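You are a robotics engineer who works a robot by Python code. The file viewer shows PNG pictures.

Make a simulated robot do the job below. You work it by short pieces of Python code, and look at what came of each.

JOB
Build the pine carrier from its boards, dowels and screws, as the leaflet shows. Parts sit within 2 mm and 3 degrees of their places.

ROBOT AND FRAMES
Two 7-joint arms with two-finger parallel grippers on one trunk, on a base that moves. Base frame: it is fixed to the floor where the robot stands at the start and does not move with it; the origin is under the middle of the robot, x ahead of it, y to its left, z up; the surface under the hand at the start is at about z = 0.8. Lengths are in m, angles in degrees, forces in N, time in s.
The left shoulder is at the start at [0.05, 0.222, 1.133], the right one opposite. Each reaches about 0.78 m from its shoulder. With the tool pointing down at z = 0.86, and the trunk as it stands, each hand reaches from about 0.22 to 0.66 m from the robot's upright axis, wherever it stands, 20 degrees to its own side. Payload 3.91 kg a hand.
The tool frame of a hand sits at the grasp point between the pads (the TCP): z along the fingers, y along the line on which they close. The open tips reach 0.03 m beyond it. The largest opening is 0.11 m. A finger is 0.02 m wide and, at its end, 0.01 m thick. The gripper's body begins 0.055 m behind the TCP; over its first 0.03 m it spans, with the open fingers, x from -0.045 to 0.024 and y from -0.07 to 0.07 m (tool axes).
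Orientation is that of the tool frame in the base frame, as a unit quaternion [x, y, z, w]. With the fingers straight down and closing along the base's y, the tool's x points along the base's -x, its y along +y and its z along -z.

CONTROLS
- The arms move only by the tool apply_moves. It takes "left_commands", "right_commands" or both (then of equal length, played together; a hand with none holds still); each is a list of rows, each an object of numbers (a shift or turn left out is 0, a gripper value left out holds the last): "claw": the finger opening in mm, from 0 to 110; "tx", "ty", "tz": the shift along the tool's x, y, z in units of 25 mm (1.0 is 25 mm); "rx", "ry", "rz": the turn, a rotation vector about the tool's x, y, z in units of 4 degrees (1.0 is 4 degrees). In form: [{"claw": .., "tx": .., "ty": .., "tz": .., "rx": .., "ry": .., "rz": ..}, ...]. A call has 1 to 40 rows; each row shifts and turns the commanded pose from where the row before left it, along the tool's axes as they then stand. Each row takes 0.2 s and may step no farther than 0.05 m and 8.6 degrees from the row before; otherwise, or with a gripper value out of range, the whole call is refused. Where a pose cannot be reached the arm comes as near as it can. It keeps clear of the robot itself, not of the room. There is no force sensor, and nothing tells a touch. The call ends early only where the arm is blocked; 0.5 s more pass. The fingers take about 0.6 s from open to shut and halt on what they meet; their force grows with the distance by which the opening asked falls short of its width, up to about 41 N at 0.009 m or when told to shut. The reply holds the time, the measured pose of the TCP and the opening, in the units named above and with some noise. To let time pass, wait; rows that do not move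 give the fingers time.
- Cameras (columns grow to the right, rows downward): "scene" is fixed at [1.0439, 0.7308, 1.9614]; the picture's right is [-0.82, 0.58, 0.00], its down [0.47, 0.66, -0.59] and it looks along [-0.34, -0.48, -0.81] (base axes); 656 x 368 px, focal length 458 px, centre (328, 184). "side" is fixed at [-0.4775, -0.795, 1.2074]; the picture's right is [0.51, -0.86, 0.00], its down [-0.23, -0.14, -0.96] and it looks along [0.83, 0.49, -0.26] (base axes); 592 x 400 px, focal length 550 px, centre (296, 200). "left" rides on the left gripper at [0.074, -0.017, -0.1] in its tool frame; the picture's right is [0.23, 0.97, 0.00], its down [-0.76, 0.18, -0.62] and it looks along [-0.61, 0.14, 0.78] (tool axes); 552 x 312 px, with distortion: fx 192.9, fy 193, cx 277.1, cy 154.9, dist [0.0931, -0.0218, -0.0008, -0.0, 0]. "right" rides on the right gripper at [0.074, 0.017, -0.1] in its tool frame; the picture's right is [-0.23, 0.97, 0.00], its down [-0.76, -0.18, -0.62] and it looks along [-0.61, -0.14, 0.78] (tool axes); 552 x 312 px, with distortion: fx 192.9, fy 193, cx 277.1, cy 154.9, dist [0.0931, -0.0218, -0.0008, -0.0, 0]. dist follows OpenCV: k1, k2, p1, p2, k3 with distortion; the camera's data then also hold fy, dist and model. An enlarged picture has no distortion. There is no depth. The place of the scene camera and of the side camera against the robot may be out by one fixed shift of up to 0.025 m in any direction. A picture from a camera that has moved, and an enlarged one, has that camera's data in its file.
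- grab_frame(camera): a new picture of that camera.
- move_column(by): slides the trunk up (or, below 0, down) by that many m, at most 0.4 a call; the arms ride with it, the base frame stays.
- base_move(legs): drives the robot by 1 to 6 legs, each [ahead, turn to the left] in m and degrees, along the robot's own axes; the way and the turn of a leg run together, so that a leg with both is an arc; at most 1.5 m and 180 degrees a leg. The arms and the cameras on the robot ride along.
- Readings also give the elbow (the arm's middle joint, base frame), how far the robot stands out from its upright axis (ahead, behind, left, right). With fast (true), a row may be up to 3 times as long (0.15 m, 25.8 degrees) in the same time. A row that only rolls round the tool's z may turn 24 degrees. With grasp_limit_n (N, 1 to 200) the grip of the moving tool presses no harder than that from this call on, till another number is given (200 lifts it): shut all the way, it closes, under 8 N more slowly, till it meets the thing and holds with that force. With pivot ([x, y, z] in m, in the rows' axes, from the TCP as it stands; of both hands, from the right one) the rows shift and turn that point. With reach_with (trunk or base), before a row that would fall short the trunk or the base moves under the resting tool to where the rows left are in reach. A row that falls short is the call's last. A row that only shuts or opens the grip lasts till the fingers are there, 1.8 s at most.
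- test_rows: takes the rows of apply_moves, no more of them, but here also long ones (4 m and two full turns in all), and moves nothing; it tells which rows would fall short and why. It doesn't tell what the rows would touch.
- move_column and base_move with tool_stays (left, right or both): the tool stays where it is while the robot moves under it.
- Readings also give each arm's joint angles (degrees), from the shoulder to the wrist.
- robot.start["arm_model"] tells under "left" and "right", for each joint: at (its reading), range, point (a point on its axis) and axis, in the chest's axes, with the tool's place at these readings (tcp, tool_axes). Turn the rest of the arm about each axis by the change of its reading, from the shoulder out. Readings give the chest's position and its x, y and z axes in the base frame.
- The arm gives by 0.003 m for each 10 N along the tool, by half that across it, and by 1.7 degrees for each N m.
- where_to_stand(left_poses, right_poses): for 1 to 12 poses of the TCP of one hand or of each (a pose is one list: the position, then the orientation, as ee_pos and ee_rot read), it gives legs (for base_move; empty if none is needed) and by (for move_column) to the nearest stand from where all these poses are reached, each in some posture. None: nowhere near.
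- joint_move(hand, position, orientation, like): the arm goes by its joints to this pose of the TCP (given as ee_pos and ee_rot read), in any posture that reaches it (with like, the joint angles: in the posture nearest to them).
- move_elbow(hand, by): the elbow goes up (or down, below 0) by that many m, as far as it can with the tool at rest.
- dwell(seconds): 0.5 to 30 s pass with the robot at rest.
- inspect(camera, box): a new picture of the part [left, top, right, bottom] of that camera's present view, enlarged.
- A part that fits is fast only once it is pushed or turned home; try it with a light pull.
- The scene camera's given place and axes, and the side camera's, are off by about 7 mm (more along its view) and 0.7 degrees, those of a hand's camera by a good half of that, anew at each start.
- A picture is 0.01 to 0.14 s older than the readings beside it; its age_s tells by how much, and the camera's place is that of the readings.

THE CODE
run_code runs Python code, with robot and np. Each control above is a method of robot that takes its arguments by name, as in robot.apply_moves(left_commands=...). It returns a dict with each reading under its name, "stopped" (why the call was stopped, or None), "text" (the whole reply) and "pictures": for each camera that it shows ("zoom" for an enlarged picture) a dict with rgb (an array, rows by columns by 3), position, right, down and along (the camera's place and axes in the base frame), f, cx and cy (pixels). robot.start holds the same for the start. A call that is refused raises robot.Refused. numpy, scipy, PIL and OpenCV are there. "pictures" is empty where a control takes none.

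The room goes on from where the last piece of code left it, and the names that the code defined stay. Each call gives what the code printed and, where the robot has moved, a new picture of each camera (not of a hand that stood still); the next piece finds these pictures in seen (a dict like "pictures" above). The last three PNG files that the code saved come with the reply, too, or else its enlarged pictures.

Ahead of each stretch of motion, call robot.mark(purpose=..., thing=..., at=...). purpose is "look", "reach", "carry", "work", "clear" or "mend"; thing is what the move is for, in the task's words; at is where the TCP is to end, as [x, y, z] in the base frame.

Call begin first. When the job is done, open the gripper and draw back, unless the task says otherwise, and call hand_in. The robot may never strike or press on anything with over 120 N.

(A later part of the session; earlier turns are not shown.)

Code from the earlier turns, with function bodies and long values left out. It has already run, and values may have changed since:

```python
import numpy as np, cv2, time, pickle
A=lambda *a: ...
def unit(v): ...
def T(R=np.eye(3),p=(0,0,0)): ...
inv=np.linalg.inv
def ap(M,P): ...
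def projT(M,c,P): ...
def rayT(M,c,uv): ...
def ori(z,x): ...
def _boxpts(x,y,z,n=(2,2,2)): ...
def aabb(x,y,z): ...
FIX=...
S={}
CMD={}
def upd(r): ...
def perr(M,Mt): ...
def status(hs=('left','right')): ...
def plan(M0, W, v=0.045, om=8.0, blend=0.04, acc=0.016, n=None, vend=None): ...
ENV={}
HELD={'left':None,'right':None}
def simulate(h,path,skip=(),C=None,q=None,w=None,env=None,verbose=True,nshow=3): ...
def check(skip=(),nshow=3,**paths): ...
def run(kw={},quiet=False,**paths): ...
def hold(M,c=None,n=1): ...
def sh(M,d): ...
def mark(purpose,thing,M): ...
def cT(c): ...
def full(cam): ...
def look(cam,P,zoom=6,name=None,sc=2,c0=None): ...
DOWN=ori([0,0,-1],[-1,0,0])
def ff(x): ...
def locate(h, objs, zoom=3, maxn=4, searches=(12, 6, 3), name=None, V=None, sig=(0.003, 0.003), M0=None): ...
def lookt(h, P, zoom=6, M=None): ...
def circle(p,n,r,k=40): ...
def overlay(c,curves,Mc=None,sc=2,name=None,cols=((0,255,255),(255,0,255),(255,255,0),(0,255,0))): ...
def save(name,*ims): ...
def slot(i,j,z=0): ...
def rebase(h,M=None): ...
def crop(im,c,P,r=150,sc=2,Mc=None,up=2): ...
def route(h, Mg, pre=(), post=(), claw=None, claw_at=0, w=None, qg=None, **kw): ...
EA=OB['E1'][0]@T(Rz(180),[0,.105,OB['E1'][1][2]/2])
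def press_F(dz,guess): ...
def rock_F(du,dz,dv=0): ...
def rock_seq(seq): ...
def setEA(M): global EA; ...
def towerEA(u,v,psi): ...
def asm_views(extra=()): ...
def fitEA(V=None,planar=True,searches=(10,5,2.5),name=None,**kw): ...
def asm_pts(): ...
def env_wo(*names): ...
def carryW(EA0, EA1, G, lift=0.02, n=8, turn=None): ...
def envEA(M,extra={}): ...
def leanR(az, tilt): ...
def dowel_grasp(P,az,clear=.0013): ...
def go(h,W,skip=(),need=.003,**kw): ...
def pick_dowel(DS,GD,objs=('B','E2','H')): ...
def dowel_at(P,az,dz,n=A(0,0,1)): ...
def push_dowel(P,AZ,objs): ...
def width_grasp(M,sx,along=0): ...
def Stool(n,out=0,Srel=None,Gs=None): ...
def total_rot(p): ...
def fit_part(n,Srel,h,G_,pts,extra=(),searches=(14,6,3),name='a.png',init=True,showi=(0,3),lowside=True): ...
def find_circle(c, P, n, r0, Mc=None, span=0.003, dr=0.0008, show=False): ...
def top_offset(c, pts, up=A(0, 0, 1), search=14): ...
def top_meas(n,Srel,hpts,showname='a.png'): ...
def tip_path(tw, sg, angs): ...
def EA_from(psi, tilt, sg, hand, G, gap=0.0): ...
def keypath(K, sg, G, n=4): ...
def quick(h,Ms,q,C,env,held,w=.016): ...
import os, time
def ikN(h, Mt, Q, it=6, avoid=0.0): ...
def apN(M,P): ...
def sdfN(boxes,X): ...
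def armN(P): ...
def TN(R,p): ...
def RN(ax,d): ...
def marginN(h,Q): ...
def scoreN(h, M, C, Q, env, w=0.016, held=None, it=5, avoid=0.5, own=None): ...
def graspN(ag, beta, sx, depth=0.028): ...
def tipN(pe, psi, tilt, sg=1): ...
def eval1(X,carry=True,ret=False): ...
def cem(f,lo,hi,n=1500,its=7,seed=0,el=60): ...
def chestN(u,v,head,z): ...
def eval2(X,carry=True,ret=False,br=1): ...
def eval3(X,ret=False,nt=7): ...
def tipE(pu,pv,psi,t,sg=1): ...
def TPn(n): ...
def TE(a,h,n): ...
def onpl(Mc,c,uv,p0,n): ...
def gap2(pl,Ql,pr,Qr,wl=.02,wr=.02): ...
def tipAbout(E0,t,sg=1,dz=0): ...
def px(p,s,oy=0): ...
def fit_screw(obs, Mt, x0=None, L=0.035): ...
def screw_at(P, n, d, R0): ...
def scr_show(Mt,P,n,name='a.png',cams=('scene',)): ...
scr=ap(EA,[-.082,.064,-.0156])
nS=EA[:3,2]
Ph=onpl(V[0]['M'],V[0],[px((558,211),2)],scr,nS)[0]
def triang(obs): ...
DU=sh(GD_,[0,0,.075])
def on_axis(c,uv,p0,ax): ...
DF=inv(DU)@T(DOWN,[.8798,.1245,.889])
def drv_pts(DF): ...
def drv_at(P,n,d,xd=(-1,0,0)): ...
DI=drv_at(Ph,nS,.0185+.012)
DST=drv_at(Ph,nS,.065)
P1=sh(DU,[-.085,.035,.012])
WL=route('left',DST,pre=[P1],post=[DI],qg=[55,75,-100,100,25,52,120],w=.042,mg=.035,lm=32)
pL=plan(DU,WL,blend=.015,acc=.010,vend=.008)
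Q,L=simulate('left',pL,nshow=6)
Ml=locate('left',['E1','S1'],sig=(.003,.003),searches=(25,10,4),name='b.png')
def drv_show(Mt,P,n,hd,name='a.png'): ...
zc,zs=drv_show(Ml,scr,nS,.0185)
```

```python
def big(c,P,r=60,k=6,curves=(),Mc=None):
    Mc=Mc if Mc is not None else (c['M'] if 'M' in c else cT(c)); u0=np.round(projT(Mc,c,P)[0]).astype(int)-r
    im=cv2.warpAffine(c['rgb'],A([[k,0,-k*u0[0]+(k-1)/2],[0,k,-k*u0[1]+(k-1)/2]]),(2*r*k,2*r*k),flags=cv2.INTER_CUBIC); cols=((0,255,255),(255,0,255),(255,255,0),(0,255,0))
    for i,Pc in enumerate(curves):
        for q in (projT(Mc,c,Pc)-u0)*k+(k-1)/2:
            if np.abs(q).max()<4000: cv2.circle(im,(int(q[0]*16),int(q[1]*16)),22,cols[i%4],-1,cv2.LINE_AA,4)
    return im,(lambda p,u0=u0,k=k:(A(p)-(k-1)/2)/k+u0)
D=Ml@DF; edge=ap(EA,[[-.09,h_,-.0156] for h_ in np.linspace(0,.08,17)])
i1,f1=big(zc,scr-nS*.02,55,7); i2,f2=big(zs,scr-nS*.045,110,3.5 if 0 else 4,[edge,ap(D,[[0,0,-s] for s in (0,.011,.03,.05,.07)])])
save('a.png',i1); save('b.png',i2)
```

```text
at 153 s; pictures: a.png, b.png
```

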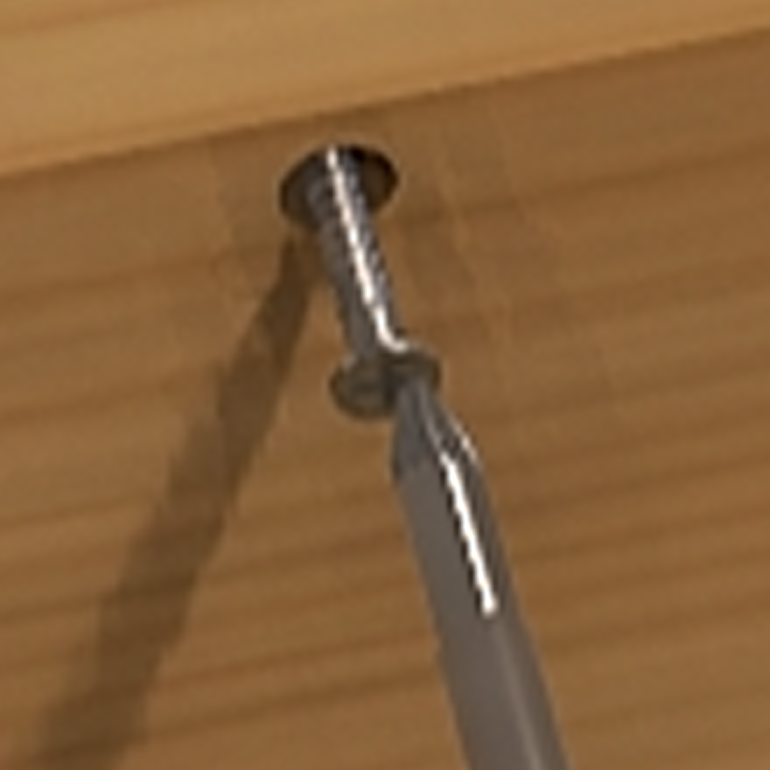

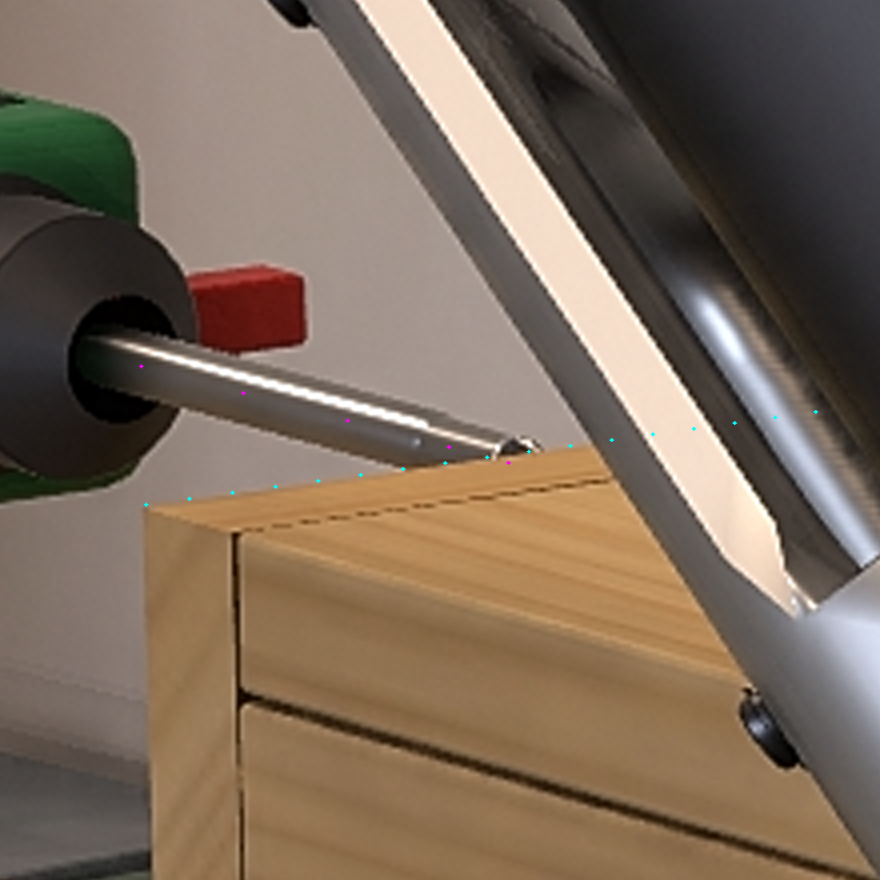

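```python
def plane_of(c,p1,p2):
    Mc=c['M'] if 'M' in c else cT(c); d=rayT(Mc,c,[p1,p2]); n=unit(np.cross(d[0],d[1])); return n,n@Mc[:3,3]
n1,d1=plane_of(zc,f1((436,468)),f1((517,765))); n2,d2=plane_of(zs,f2((180,376)),f2((380,431)))
for s in (-.009,0,.03,.07):
    P0=ap(D,[0,0,-s]); P=np.linalg.solve(np.array([n1,n2,nS]),[d1,d2,nS@P0]); print(s,(ap(inv(EA),P)*1e3).round(2),(ap(inv(D),P)*1e3).round(2))
Pa=np.linalg.solve(np.array([n1,n2,nS]),[d1,d2,nS@D[:3,3]])
for uv in ((436,468),(412,383)): P,e=on_axis(zc,f1(uv),Pa,nS); print('along',(ap(inv(EA),P)*1e3).round(2),(ap(inv(D),P)*1e3).round(2),e)
Hs=onpl(cT(zc),zc,[f1((339,186))],scr,nS)[0]; print('hole',ap(inv(EA),Hs)*1e3)
for a_ in (-.082,-.0813): print('head',ap(inv(EA),onpl(cT(zc),zc,[f1((385,385))],ap(EA,[a_,0,0]),EA[:3,0])[0])*1e3)
save('a.png',np.zeros((10,10,3),np.uint8))
```

```text
-0.009 [-81.85  62.45 -36.68] [0.18 0.4  9.  ]
0 [-81.84  62.61 -45.68] [ 0.05  0.39 -0.  ]
0.03 [-81.78  63.15 -75.68] [ -0.39   0.34 -30.  ]
0.07 [ -81.71   63.86 -115.68] [ -0.97   0.27 -70.  ]
along [-81.84  62.61 -43.22] [0.05 0.4  2.46] 0.04063633691435016
along [-81.84  62.6  -35.28] [ 0.03  0.42 10.4 ] 0.11765201478962346
hole [-80.9078  63.3033 -15.4639]
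head [-82.      64.3299 -35.1046]
head [-81.3     64.2336 -34.4919]
at 153 s; pictures: a.png
```

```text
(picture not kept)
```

```python
DF=DF@T(p=[.00005,.0004,.0104]); HELD['left']=drv_pts(DF)
rebase('left'); M0=CMD['left'].copy(); tip0=ap(M0,DF[:3,3]); HD=ap(EA,[-.0816,.06425,-.0345])
DS0=sh(M0,(HD-tip0)-nS*((HD-tip0)@nS)); print((DS0-M0)[:3,3]*1e3)
def DSd(d): return sh(DS0,nS*d)
mark('work','screw',DSd(.022))
R0_=S['right'].copy(); L0_=S['left'].copy()
r=run(left=hold(DS0)+plan(DS0,[DSd(.009)],v=.002,acc=.002)+hold(DSd(.009),None,2))
print('L moved',(S['left']-L0_)[:3,3]@nS*1e3,'R moved',(S['right']-R0_)[:3,3]*1e3)
def scr_look(name='a.png',k=7):
    zc=look('scene',scr-nS*.02,6); i1,f1=big(zc,scr-nS*.015,55,k); zs=look('side',scr-nS*.045,6); i2,f2=big(zs,scr-nS*.03,96,4); save(name,np.hstack([i1[:768],i2])); return zc,f1
zc,f1=scr_look()
```

```text
[ 1.6633 -0.1409 -0.263 ]
left joints allow a turn about the tool's z of : [300.0, -60.0]
left [0.5959 0.3046 0.9739] w 41.9 q [  65.   76. -114.   97.   27.   57.  120.] err mm [-0.2  3.2  0.5] deg [ 0.11 -0.09 -0.12]
chest [0.2132 0.0519 1.2318] head -0.22 t 155.1
L moved 6.392261153998435 R moved [-0.8259 -0.7535  1.    ]
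at 155 s; pictures: scene, left, side, a.png
```

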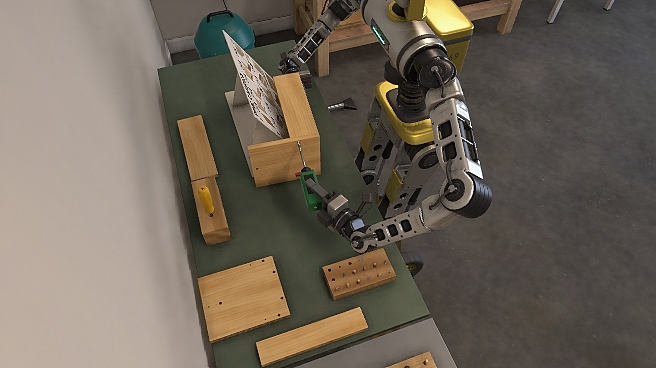

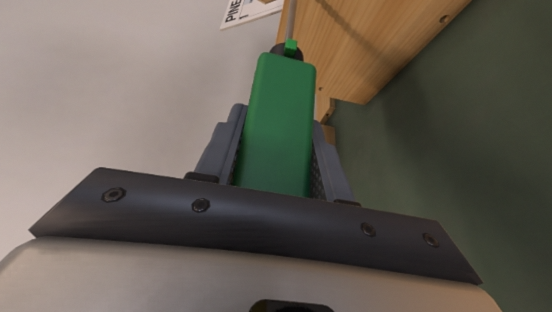

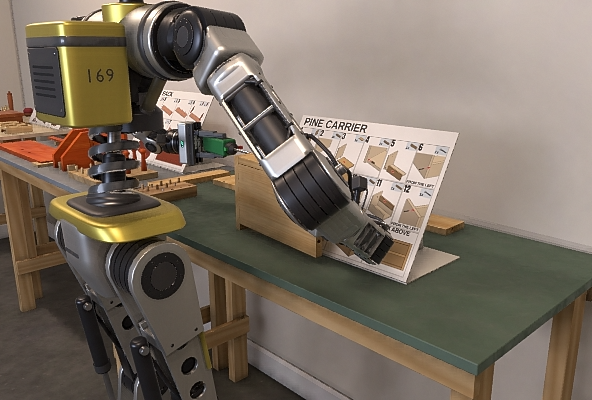

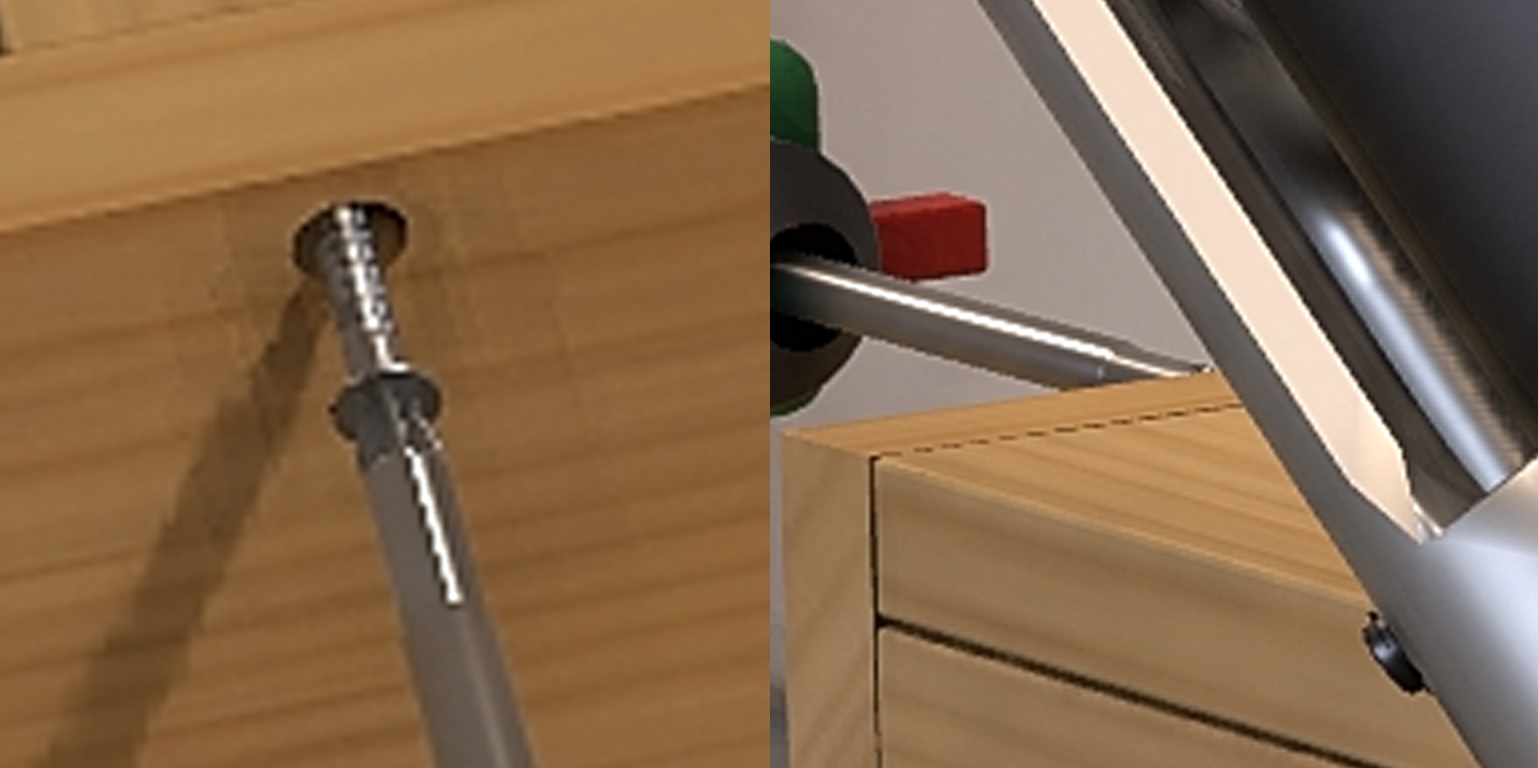

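```python
r=run(left=plan(DSd(.009),[DSd(.016)],v=.0014,acc=.0014)+hold(DSd(.016),None,1))
print('L moved',(S['left']-L0_)[:3,3]@nS*1e3,'R moved',(S['right']-R0_)[:3,3]*1e3)
zc,f1=scr_look()
```

```text
left joints allow a turn about the tool's z of : [300.0, -60.0]
left [0.5954 0.3019 0.9733] w 41.9 q [  64.   76. -113.   98.   28.   56.  120.] err mm [-0.1  7.5  0. ] deg [-0.    0.21  0.37]
chest [0.2131 0.0518 1.2318] head -0.22 t 156.6
L moved 9.06623130914073 R moved [-1.6426 -3.3752  0.2   ]
at 157 s; pictures: scene, left, side, a.png
```

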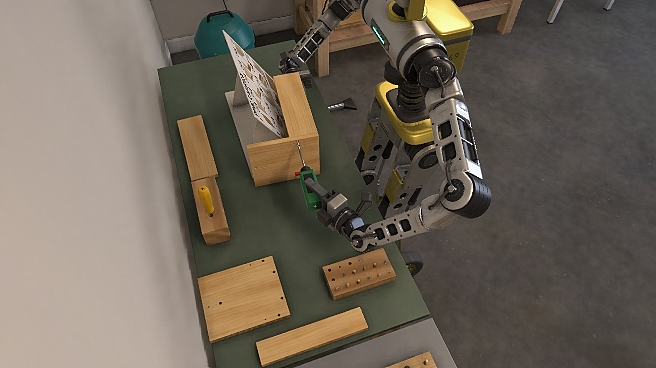

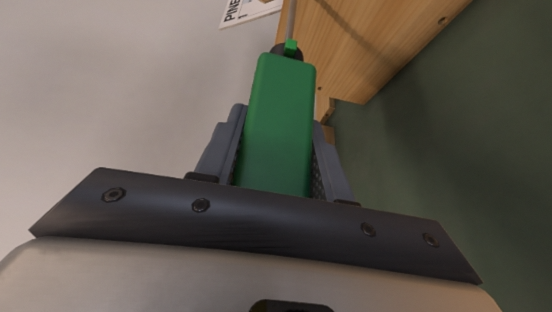

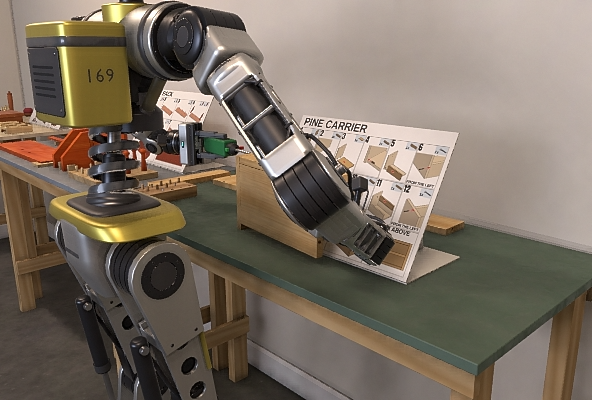

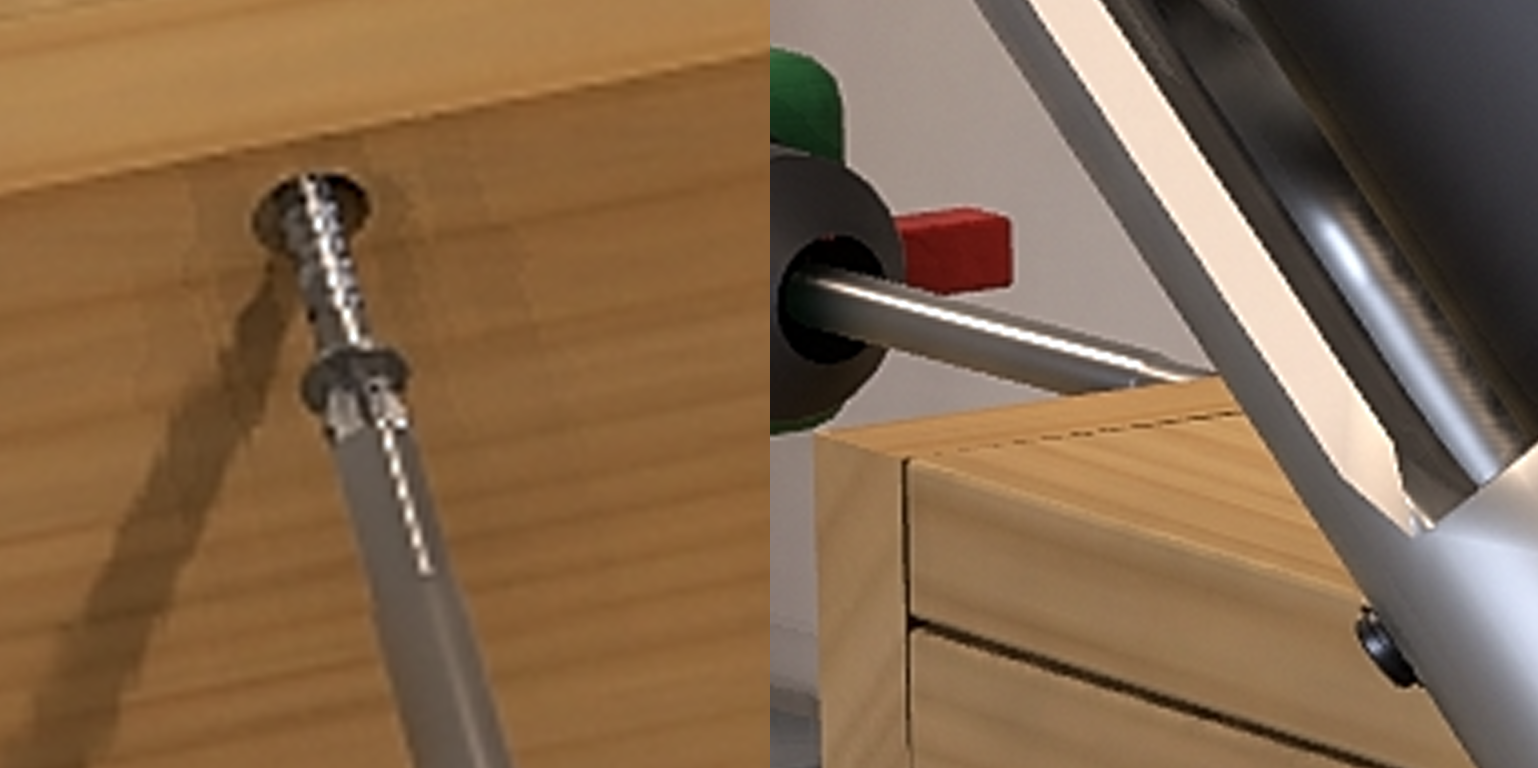

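```python
ims=[]
for i in range(6):
    zc=look('scene',scr-nS*.02,6); ims.append(big(zc,scr-nS*.014,30,8)[0]); print(zc.get('age_s'),[k for k in zc if k not in ('rgb',)] if i==0 else '')
    time.sleep(.13)
r=robot.grab_frame(camera='left'); print(r.get('clock'),r['text'][:600])
save('a.png',np.hstack(ims[:3]),np.hstack(ims[3:]))
z=lookt('left',ap(CMD['left']@DF,[0,0,-.08]),4,CMD['left']); zs=look('side',ap(CMD['left']@DF,[0,0,-.13]),6); zc=look('scene',ap(CMD['left']@DF,[0,0,-.13]),6)
save('b.png',np.hstack([cv2.resize(zs['rgb'],None,fx=1.3,fy=1.3)[:478],cv2.resize(zc['rgb'],None,fx=1.3,fy=1.3)[:478]]),cv2.resize(z['rgb'],None,fx=1.5,fy=1.5))
```

```text
0.028 ['position', 'right', 'down', 'along', 'f', 'cx', 'cy', 'age_s', 'cam', 't']
0.032 
0.036 
0.049 
0.043 
0.057 
None taken
at 161 s; pictures: a.png, b.png
```

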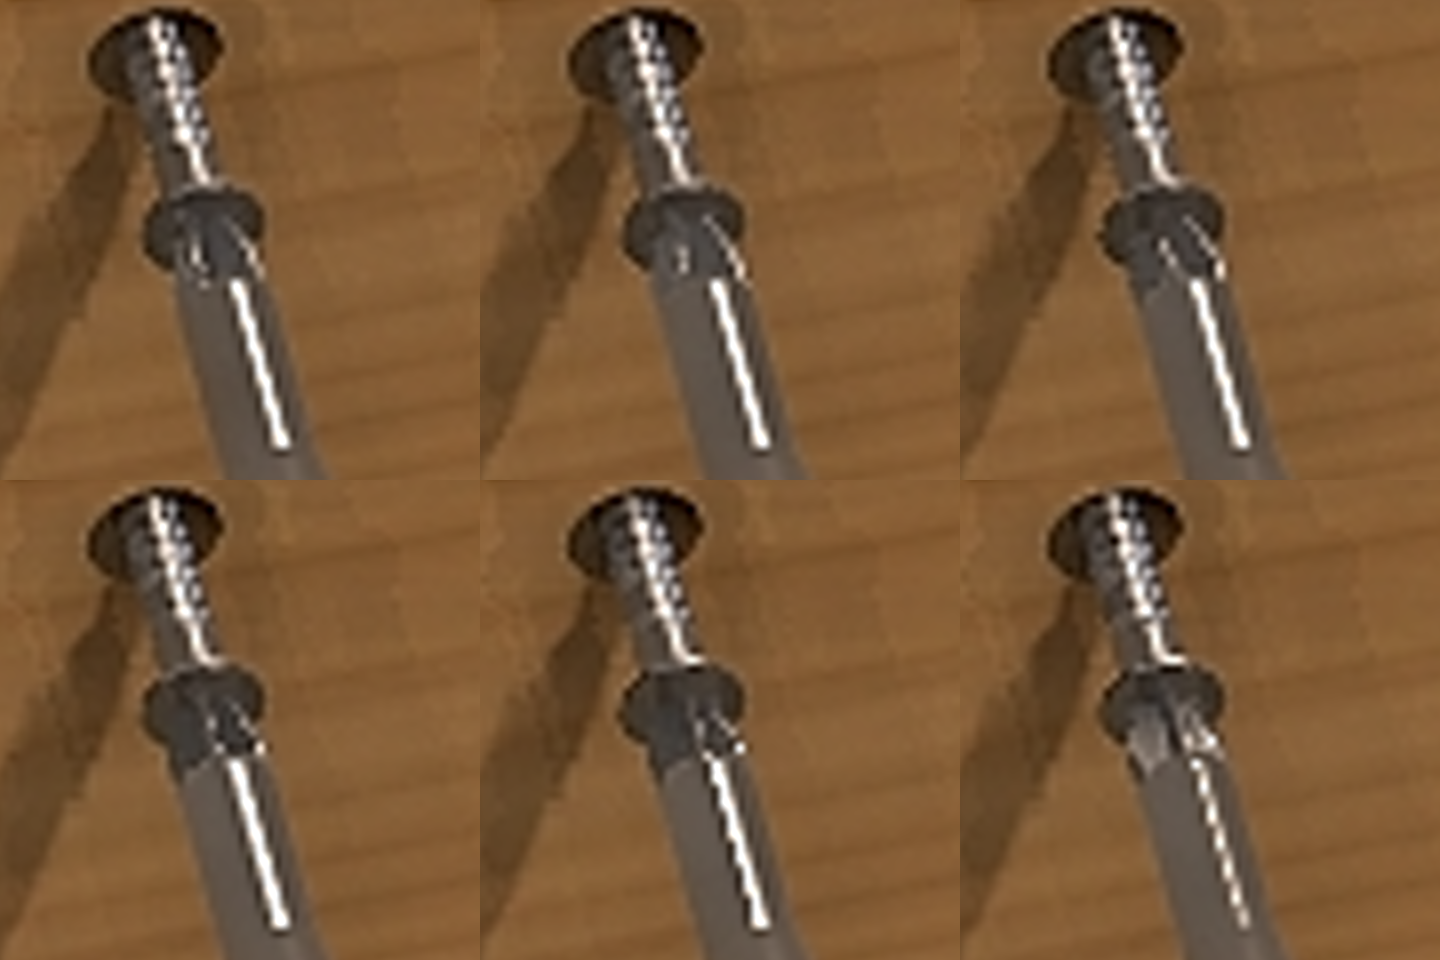

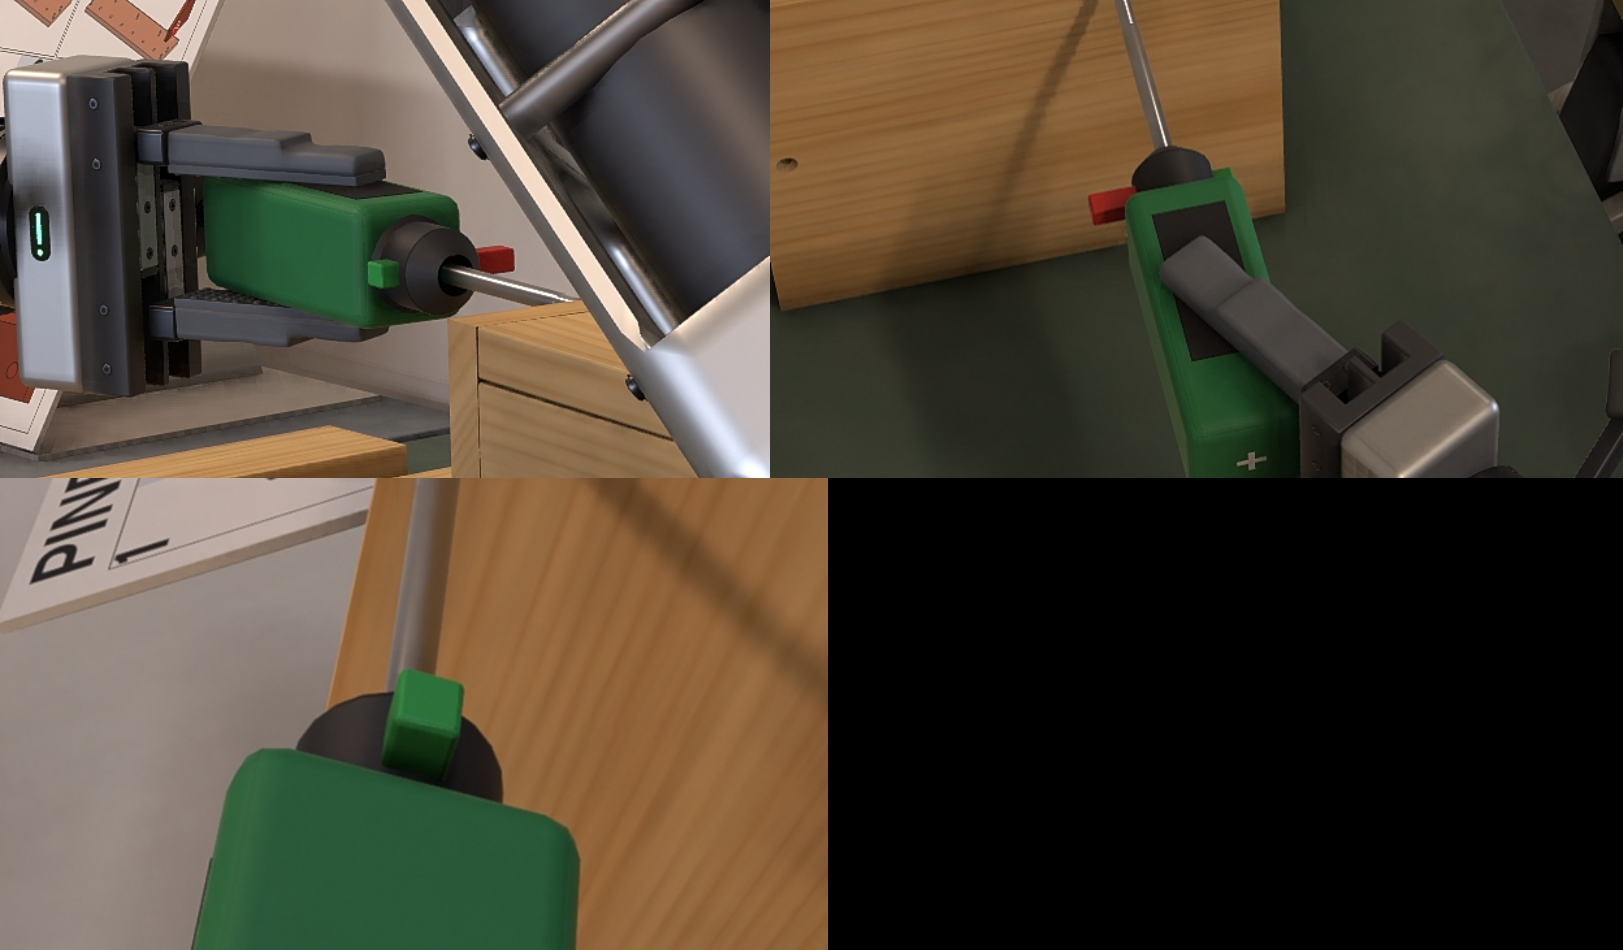

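```python
c0=full('scene'); uv=projT(cT(c0),c0,scr-nS*.016)[0]; box=[float(uv[0]-656/12),float(uv[1]-368/12),float(uv[0]+656/12),float(uv[1]+368/12)]
SER=[]
for i in range(24):
    t0=time.time(); rr=robot.inspect(camera='scene',box=box); SER.append((t0,time.time(),rr['pictures']['zoom']))
print({k:v for k,v in rr.items() if k!='pictures'})
print([round(s[2]['age_s'],3) for s in SER]); print([round(s[1]-s[0],2) for s in SER])
mark('mend','driver',DSd(.003))
r=run(left=plan(DSd(.016),[DSd(.004)],v=.005,acc=.005)); print('L moved',(S['left']-L0_)[:3,3]@nS*1e3,'R moved',(S['right']-R0_)[:3,3]*1e3)
ims=[cv2.resize(s[2]['rgb'][184-34:184+20,328-20:328+14],None,fx=6,fy=6,interpolation=cv2.INTER_CUBIC) for s in SER]
save('a.png',*[np.hstack(ims[i:i+8]) for i in (0,8,16)])
zc,f1=scr_look('b.png')
```

```text
{'stopped': None, 'text': '6.00 times; it has an f, cx and cy of its own', '6.00 times; it has an f, cx and cy of its own': ''}
[0.049, 0.049, 0.049, 0.049, 0.049, 0.049, 0.049, 0.049, 0.049, 0.049, 0.049, 0.049, 0.049, 0.049, 0.049, 0.049, 0.049, 0.049, 0.049, 0.049, 0.049, 0.049, 0.049, 0.049]
[4.67, 0.49, 0.45, 0.34, 0.35, 0.35, 0.37, 0.37, 0.37, 0.35, 0.35, 0.43, 0.33, 0.31, 0.36, 0.73, 0.36, 0.99, 0.46, 0.39, 0.41, 0.71, 0.44, 0.44]
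left joints allow a turn about the tool's z of : [300.0, -60.0]
left [0.5968 0.3087 0.9741] w 41.9 q [  65.   76. -113.   96.   26.   57.  121.] err mm [0.3 2.3 0.7] deg [-0.05 -0.15 -0.12]
chest [0.2132 0.0515 1.2318] head -0.22 t 163.2
L moved 2.222511236223354 R moved [-0.8404 -1.0694  2.1   ]
at 163 s; pictures: scene, left, side, a.png, b.png
```

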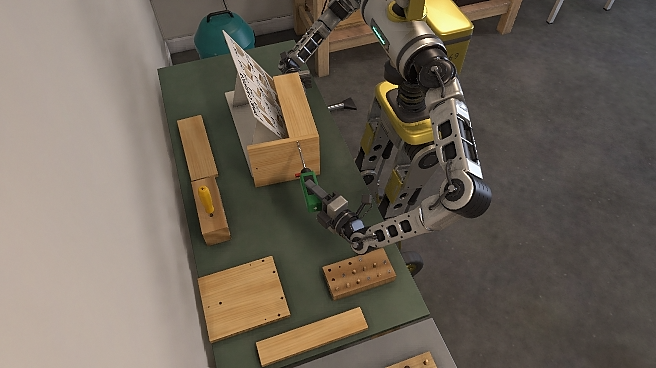

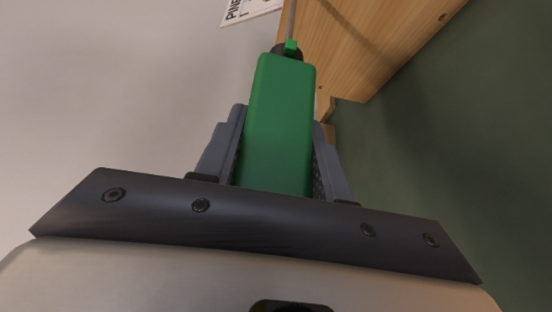

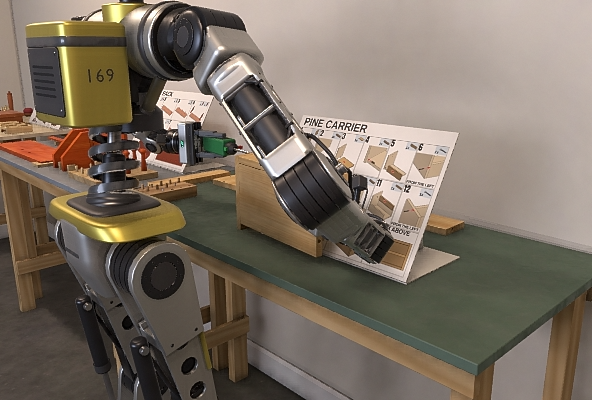

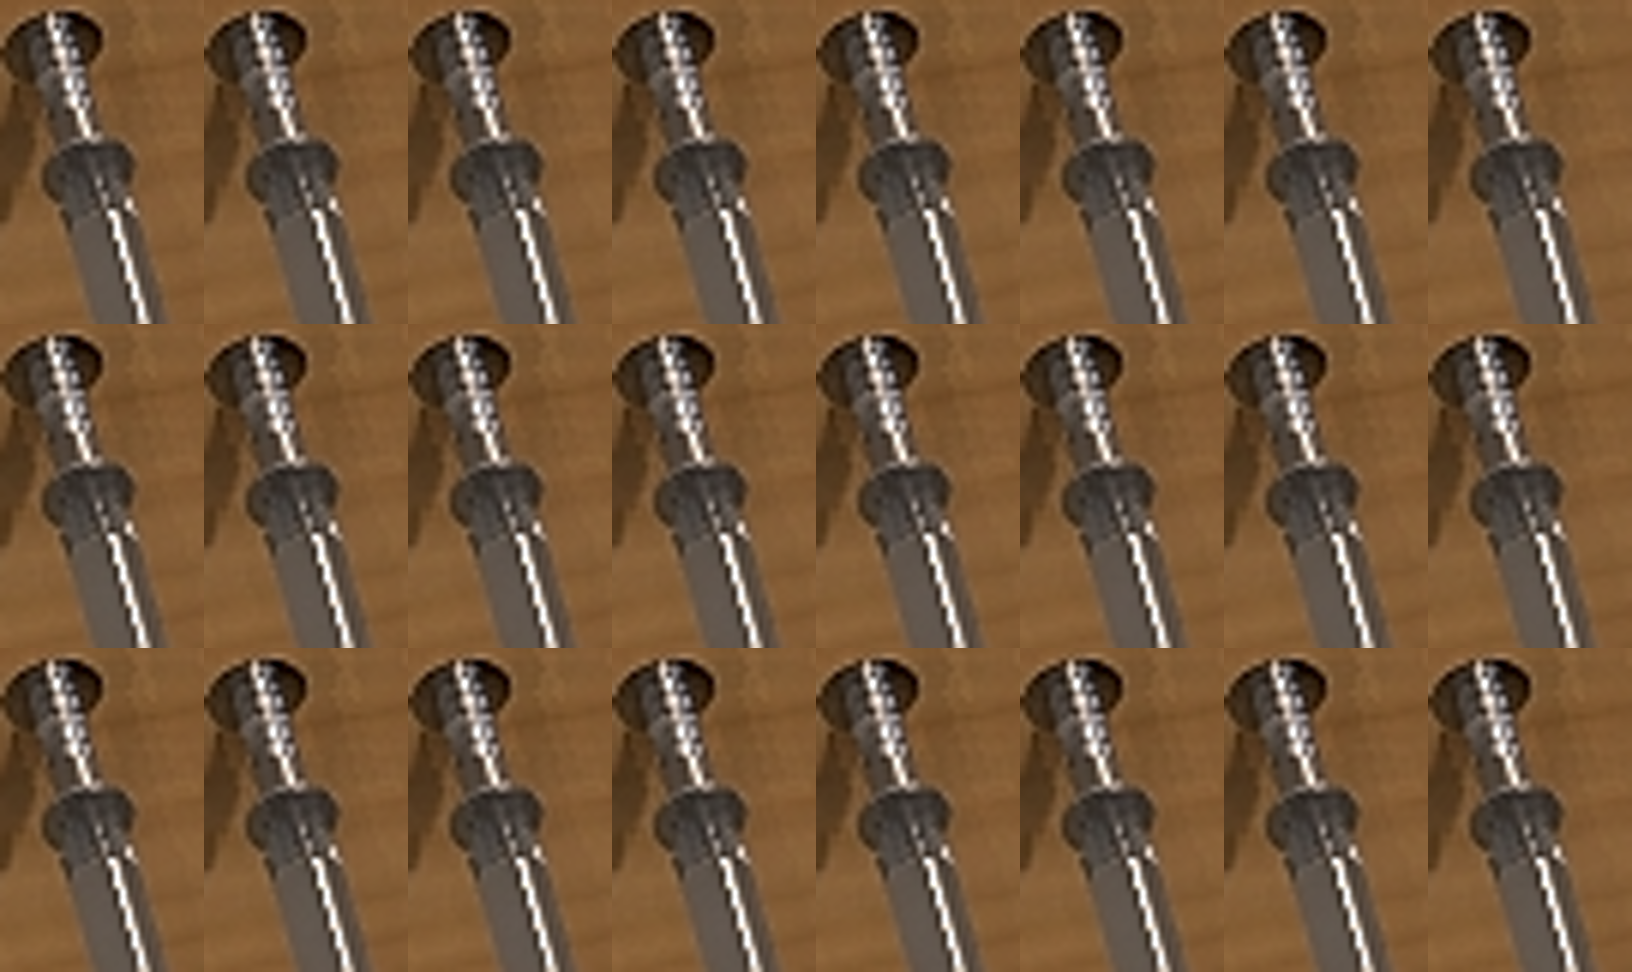

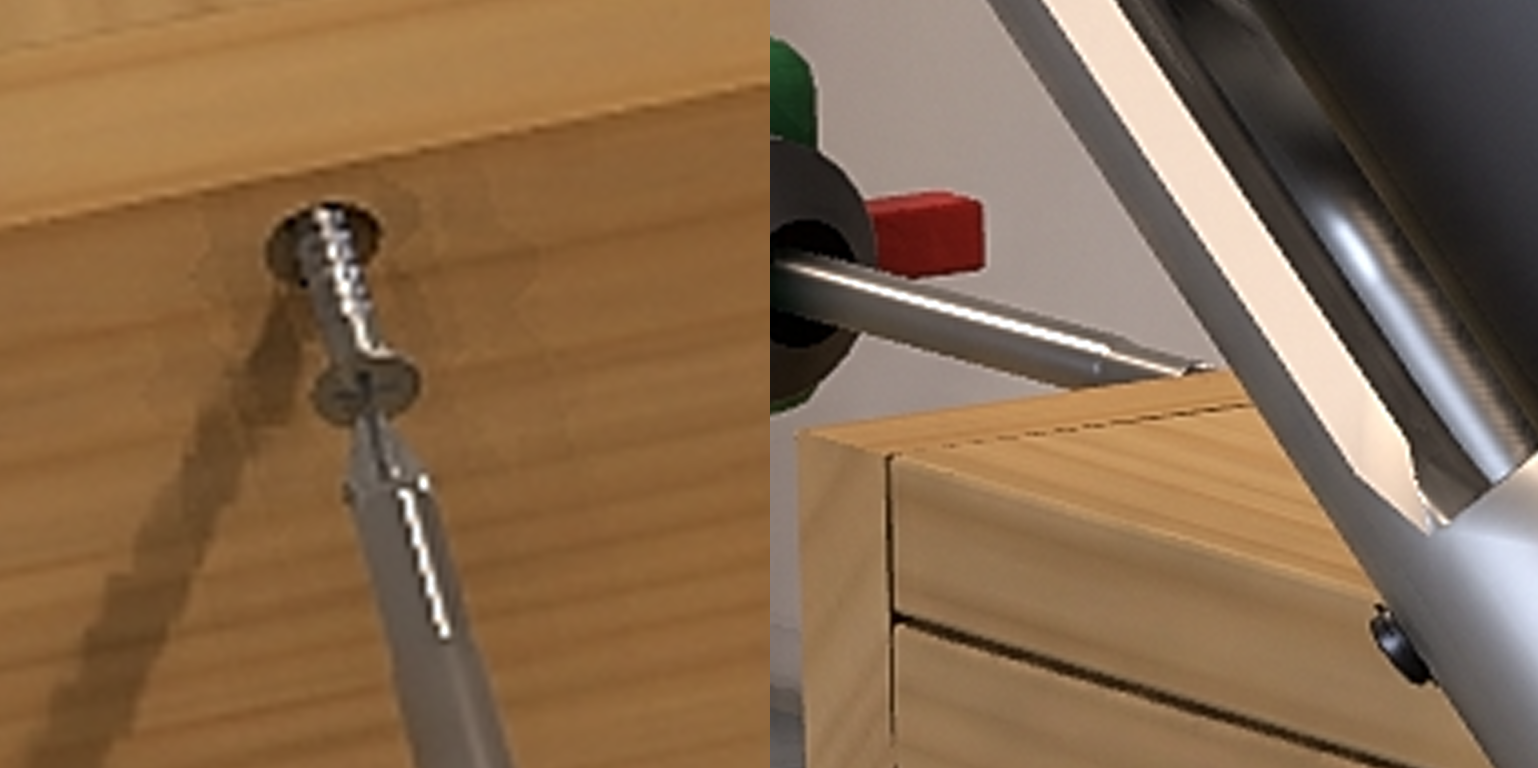

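```python
Eprev=EA.copy(); fitEA(planar=False,searches=(10,5,2.5)); print(perr(EA,Eprev))
scr0=scr.copy(); nS=EA[:3,2]; scrN=ap(EA,[-.082,.064,-.0156])
Hs=onpl(cT(zc),zc,[f1((323,243))],scrN,nS)[0]; print('hole',ap(inv(EA),Hs)*1e3)
for a_ in (-.082,-.0809): print('head',ap(inv(EA),onpl(cT(zc),zc,[f1((366,391))],ap(EA,[a_,0,0]),EA[:3,0])[0])*1e3)
Ml=locate('left',['E1','S1'],sig=(.003,.003),searches=(25,10,4)); print(perr(Ml,CMD['left'])); print('tip in EA',(inv(EA)@Ml@DF)[:3,3]*1e3,(inv(EA)@Ml@DF)[:3,2])
D=Ml@DF; zs=look('side',scrN-nS*.045,6); edge=ap(EA,[[-.09,h_,-.0156] for h_ in np.linspace(0,.08,17)])
i2,f2=big(zs,scrN-nS*.05,110,4,[edge,ap(D,[[0,0,-s] for s in (.01,.02,.04,.06,.08)]),ap(EA,[[-.082,.064,-.0156-s] for s in (.025,.035,.055,.075,.095)])])
# the slide's two ends, and the thread of a screw in the block
zb=look('side',slot(3,2,.005),6); ib=big(zb,slot(3,2,.005),20,22)[0]
save('a.png',np.hstack([i2,ib]))
```

```text
fit ['E1', 'F', 'S1'] moved mm [ 1.39 -0.85 -0.07] deg [ 0.01  0.01 -0.28] n 128 sd [0.1 0.1 0.1 0.8 1.5 1. ]
   med px 0.23, share within 1 px 0.97
   End A centre [0.6253 0.0942 0.8898] a [-0.002  0.009 -1.   ] n [-0.089 -0.996 -0.009] psi -79.76
(array([ 1.8575, -0.6263, -0.0522]), array([ 0.0102,  0.0072, -0.2837]))
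hole [-81.0587  63.3881 -15.6   ]
head [-82.      63.499  -30.7124]
head [-80.9     63.3539 -29.7427]
locate left seen-read mm [ 1.38 -1.81 -0.68] deg [0.02 0.13 0.13] n 53 med 0.07 sd [0.89 0.47 0.59 2.68 1.96 2.39]
(array([1.7107, 0.4941, 0.0304]), array([-0.0285, -0.0203,  0.0088]))
tip in EA [-81.7594  63.8632 -32.7141] [-0.0041  0.0019  1.    ]
at 163 s; pictures: a.png
```

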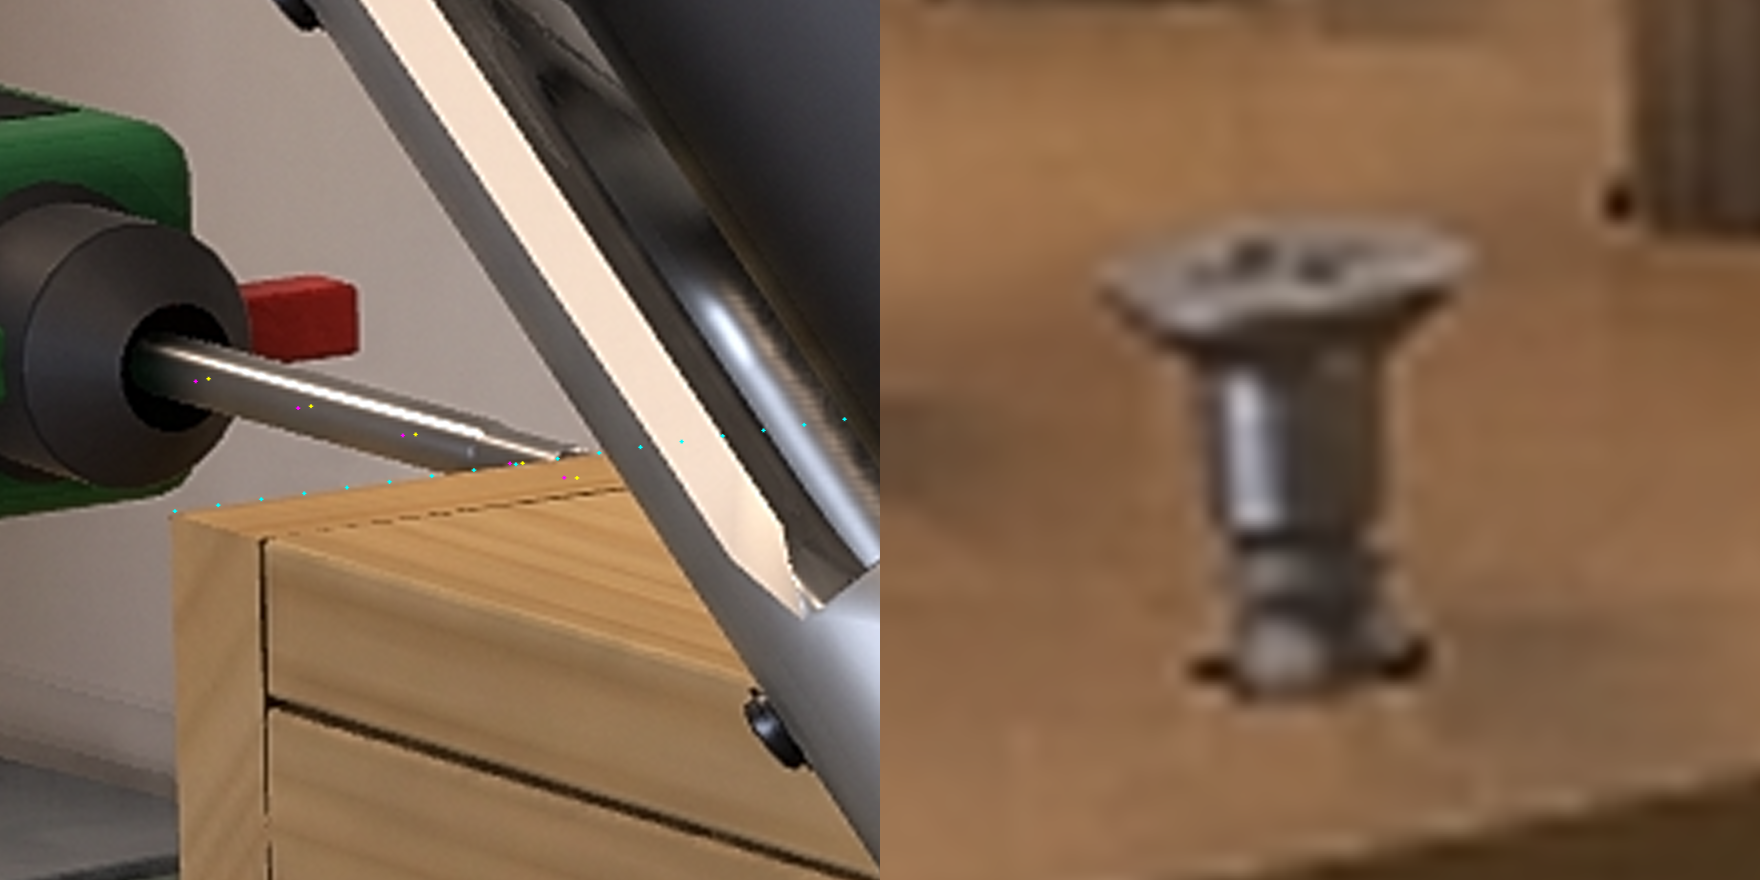

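```python
mark('work','screw',DSd(.03))
r=run(left=plan(DSd(.004),[DSd(.016)],v=.004,acc=.003)+plan(DSd(.016),[DSd(.026)],v=.001,acc=.001)); print('L moved',(S['left']-L0_)[:3,3]@nS*1e3,'R moved',(S['right']-R0_)[:3,3]*1e3)
zc,f1=scr_look('a.png')
```

```text
left joints allow a turn about the tool's z of : [300.0, -60.0]
left [0.5975 0.2939 0.9729] w 41.9 q [  64.   76. -112.   99.   28.   54.  119.] err mm [ 3.1  9.5 -0.3] deg [-0.06  0.36  0.86]
chest [0.2131 0.0518 1.2318] head -0.22 t 166.3
L moved 16.852875666164536 R moved [-0.5893 -5.2595 -0.7   ]
at 166 s; pictures: scene, right, left, side, a.png
```

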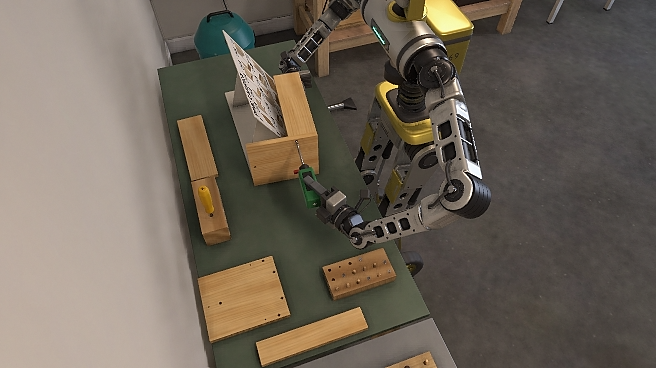

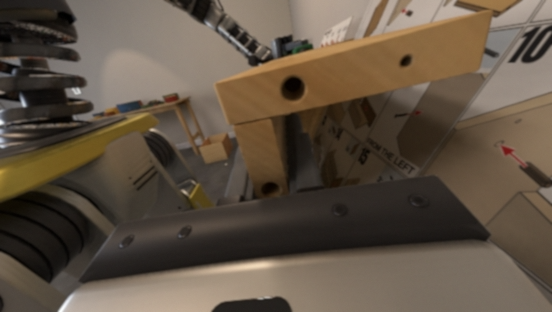

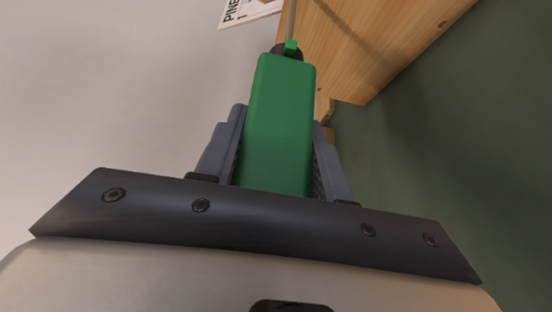

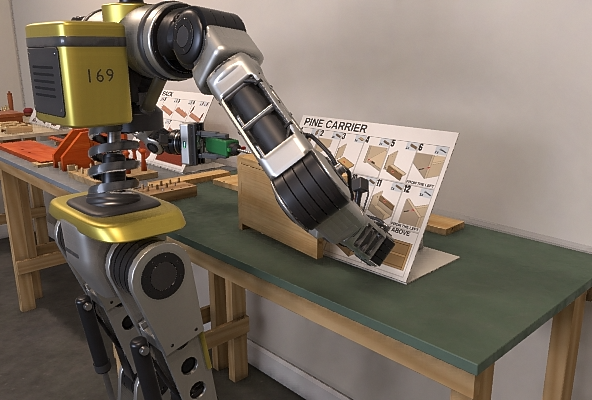

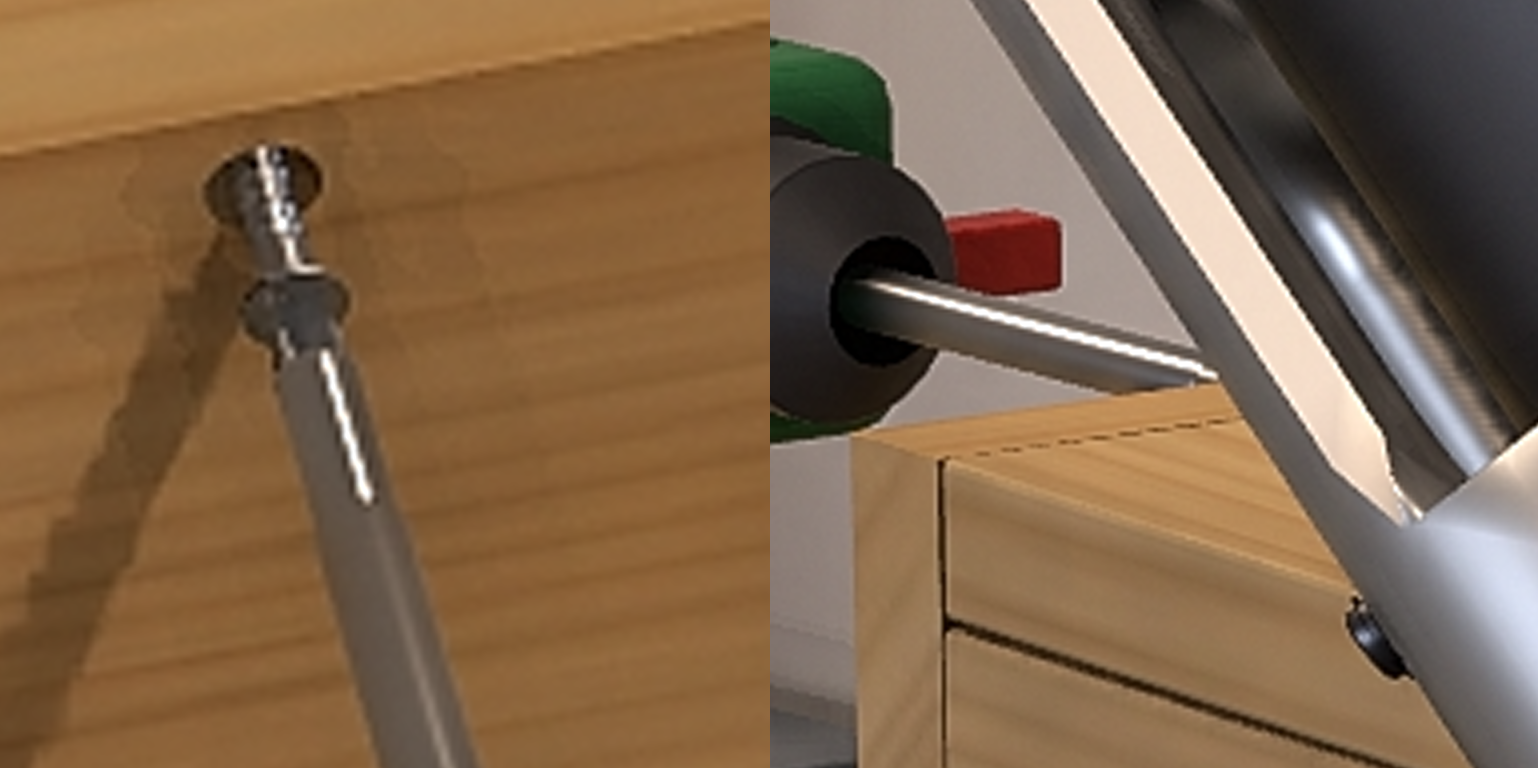

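```python
r=upd(robot.dwell(seconds=1.0)); status(); print('L moved',(S['left']-L0_)[:3,3]@nS*1e3,'R moved',(S['right']-R0_)[:3,3]*1e3)
zc,f1=scr_look('a.png')
zc2=look('scene',ap(EA,[-.09,.042,0]),6); i1=big(zc2,ap(EA,[-.09,.042,0]),110,4)[0]
c=robot.grab_frame(camera='right')['pictures']['right']['rgb']
save('b.png',np.hstack([i1[200:680],cv2.resize(c[:240,180:],None,fx=2,fy=2)]))
```

```text
left [0.5967 0.2935 0.9737] w 41.9 q [  64.   76. -112.   99.   28.   54.  119.] err mm [2.2 9.  0.5] deg [-0.03  0.29  0.78]
right [ 0.5066 -0.1377  0.9258] w 15.9 q [  -7.   52.  -31.   90.  -20.   74. -127.] err mm [ 0.8 -2.9 -3. ] deg [ 1.09 -0.18 -0.7 ]
chest [0.2131 0.0516 1.2318] head -0.22 t 169.9
L moved 17.354372720609188 R moved [-0.4514 -5.0126 -0.3   ]
at 171 s; pictures: scene, side, a.png, b.png
```

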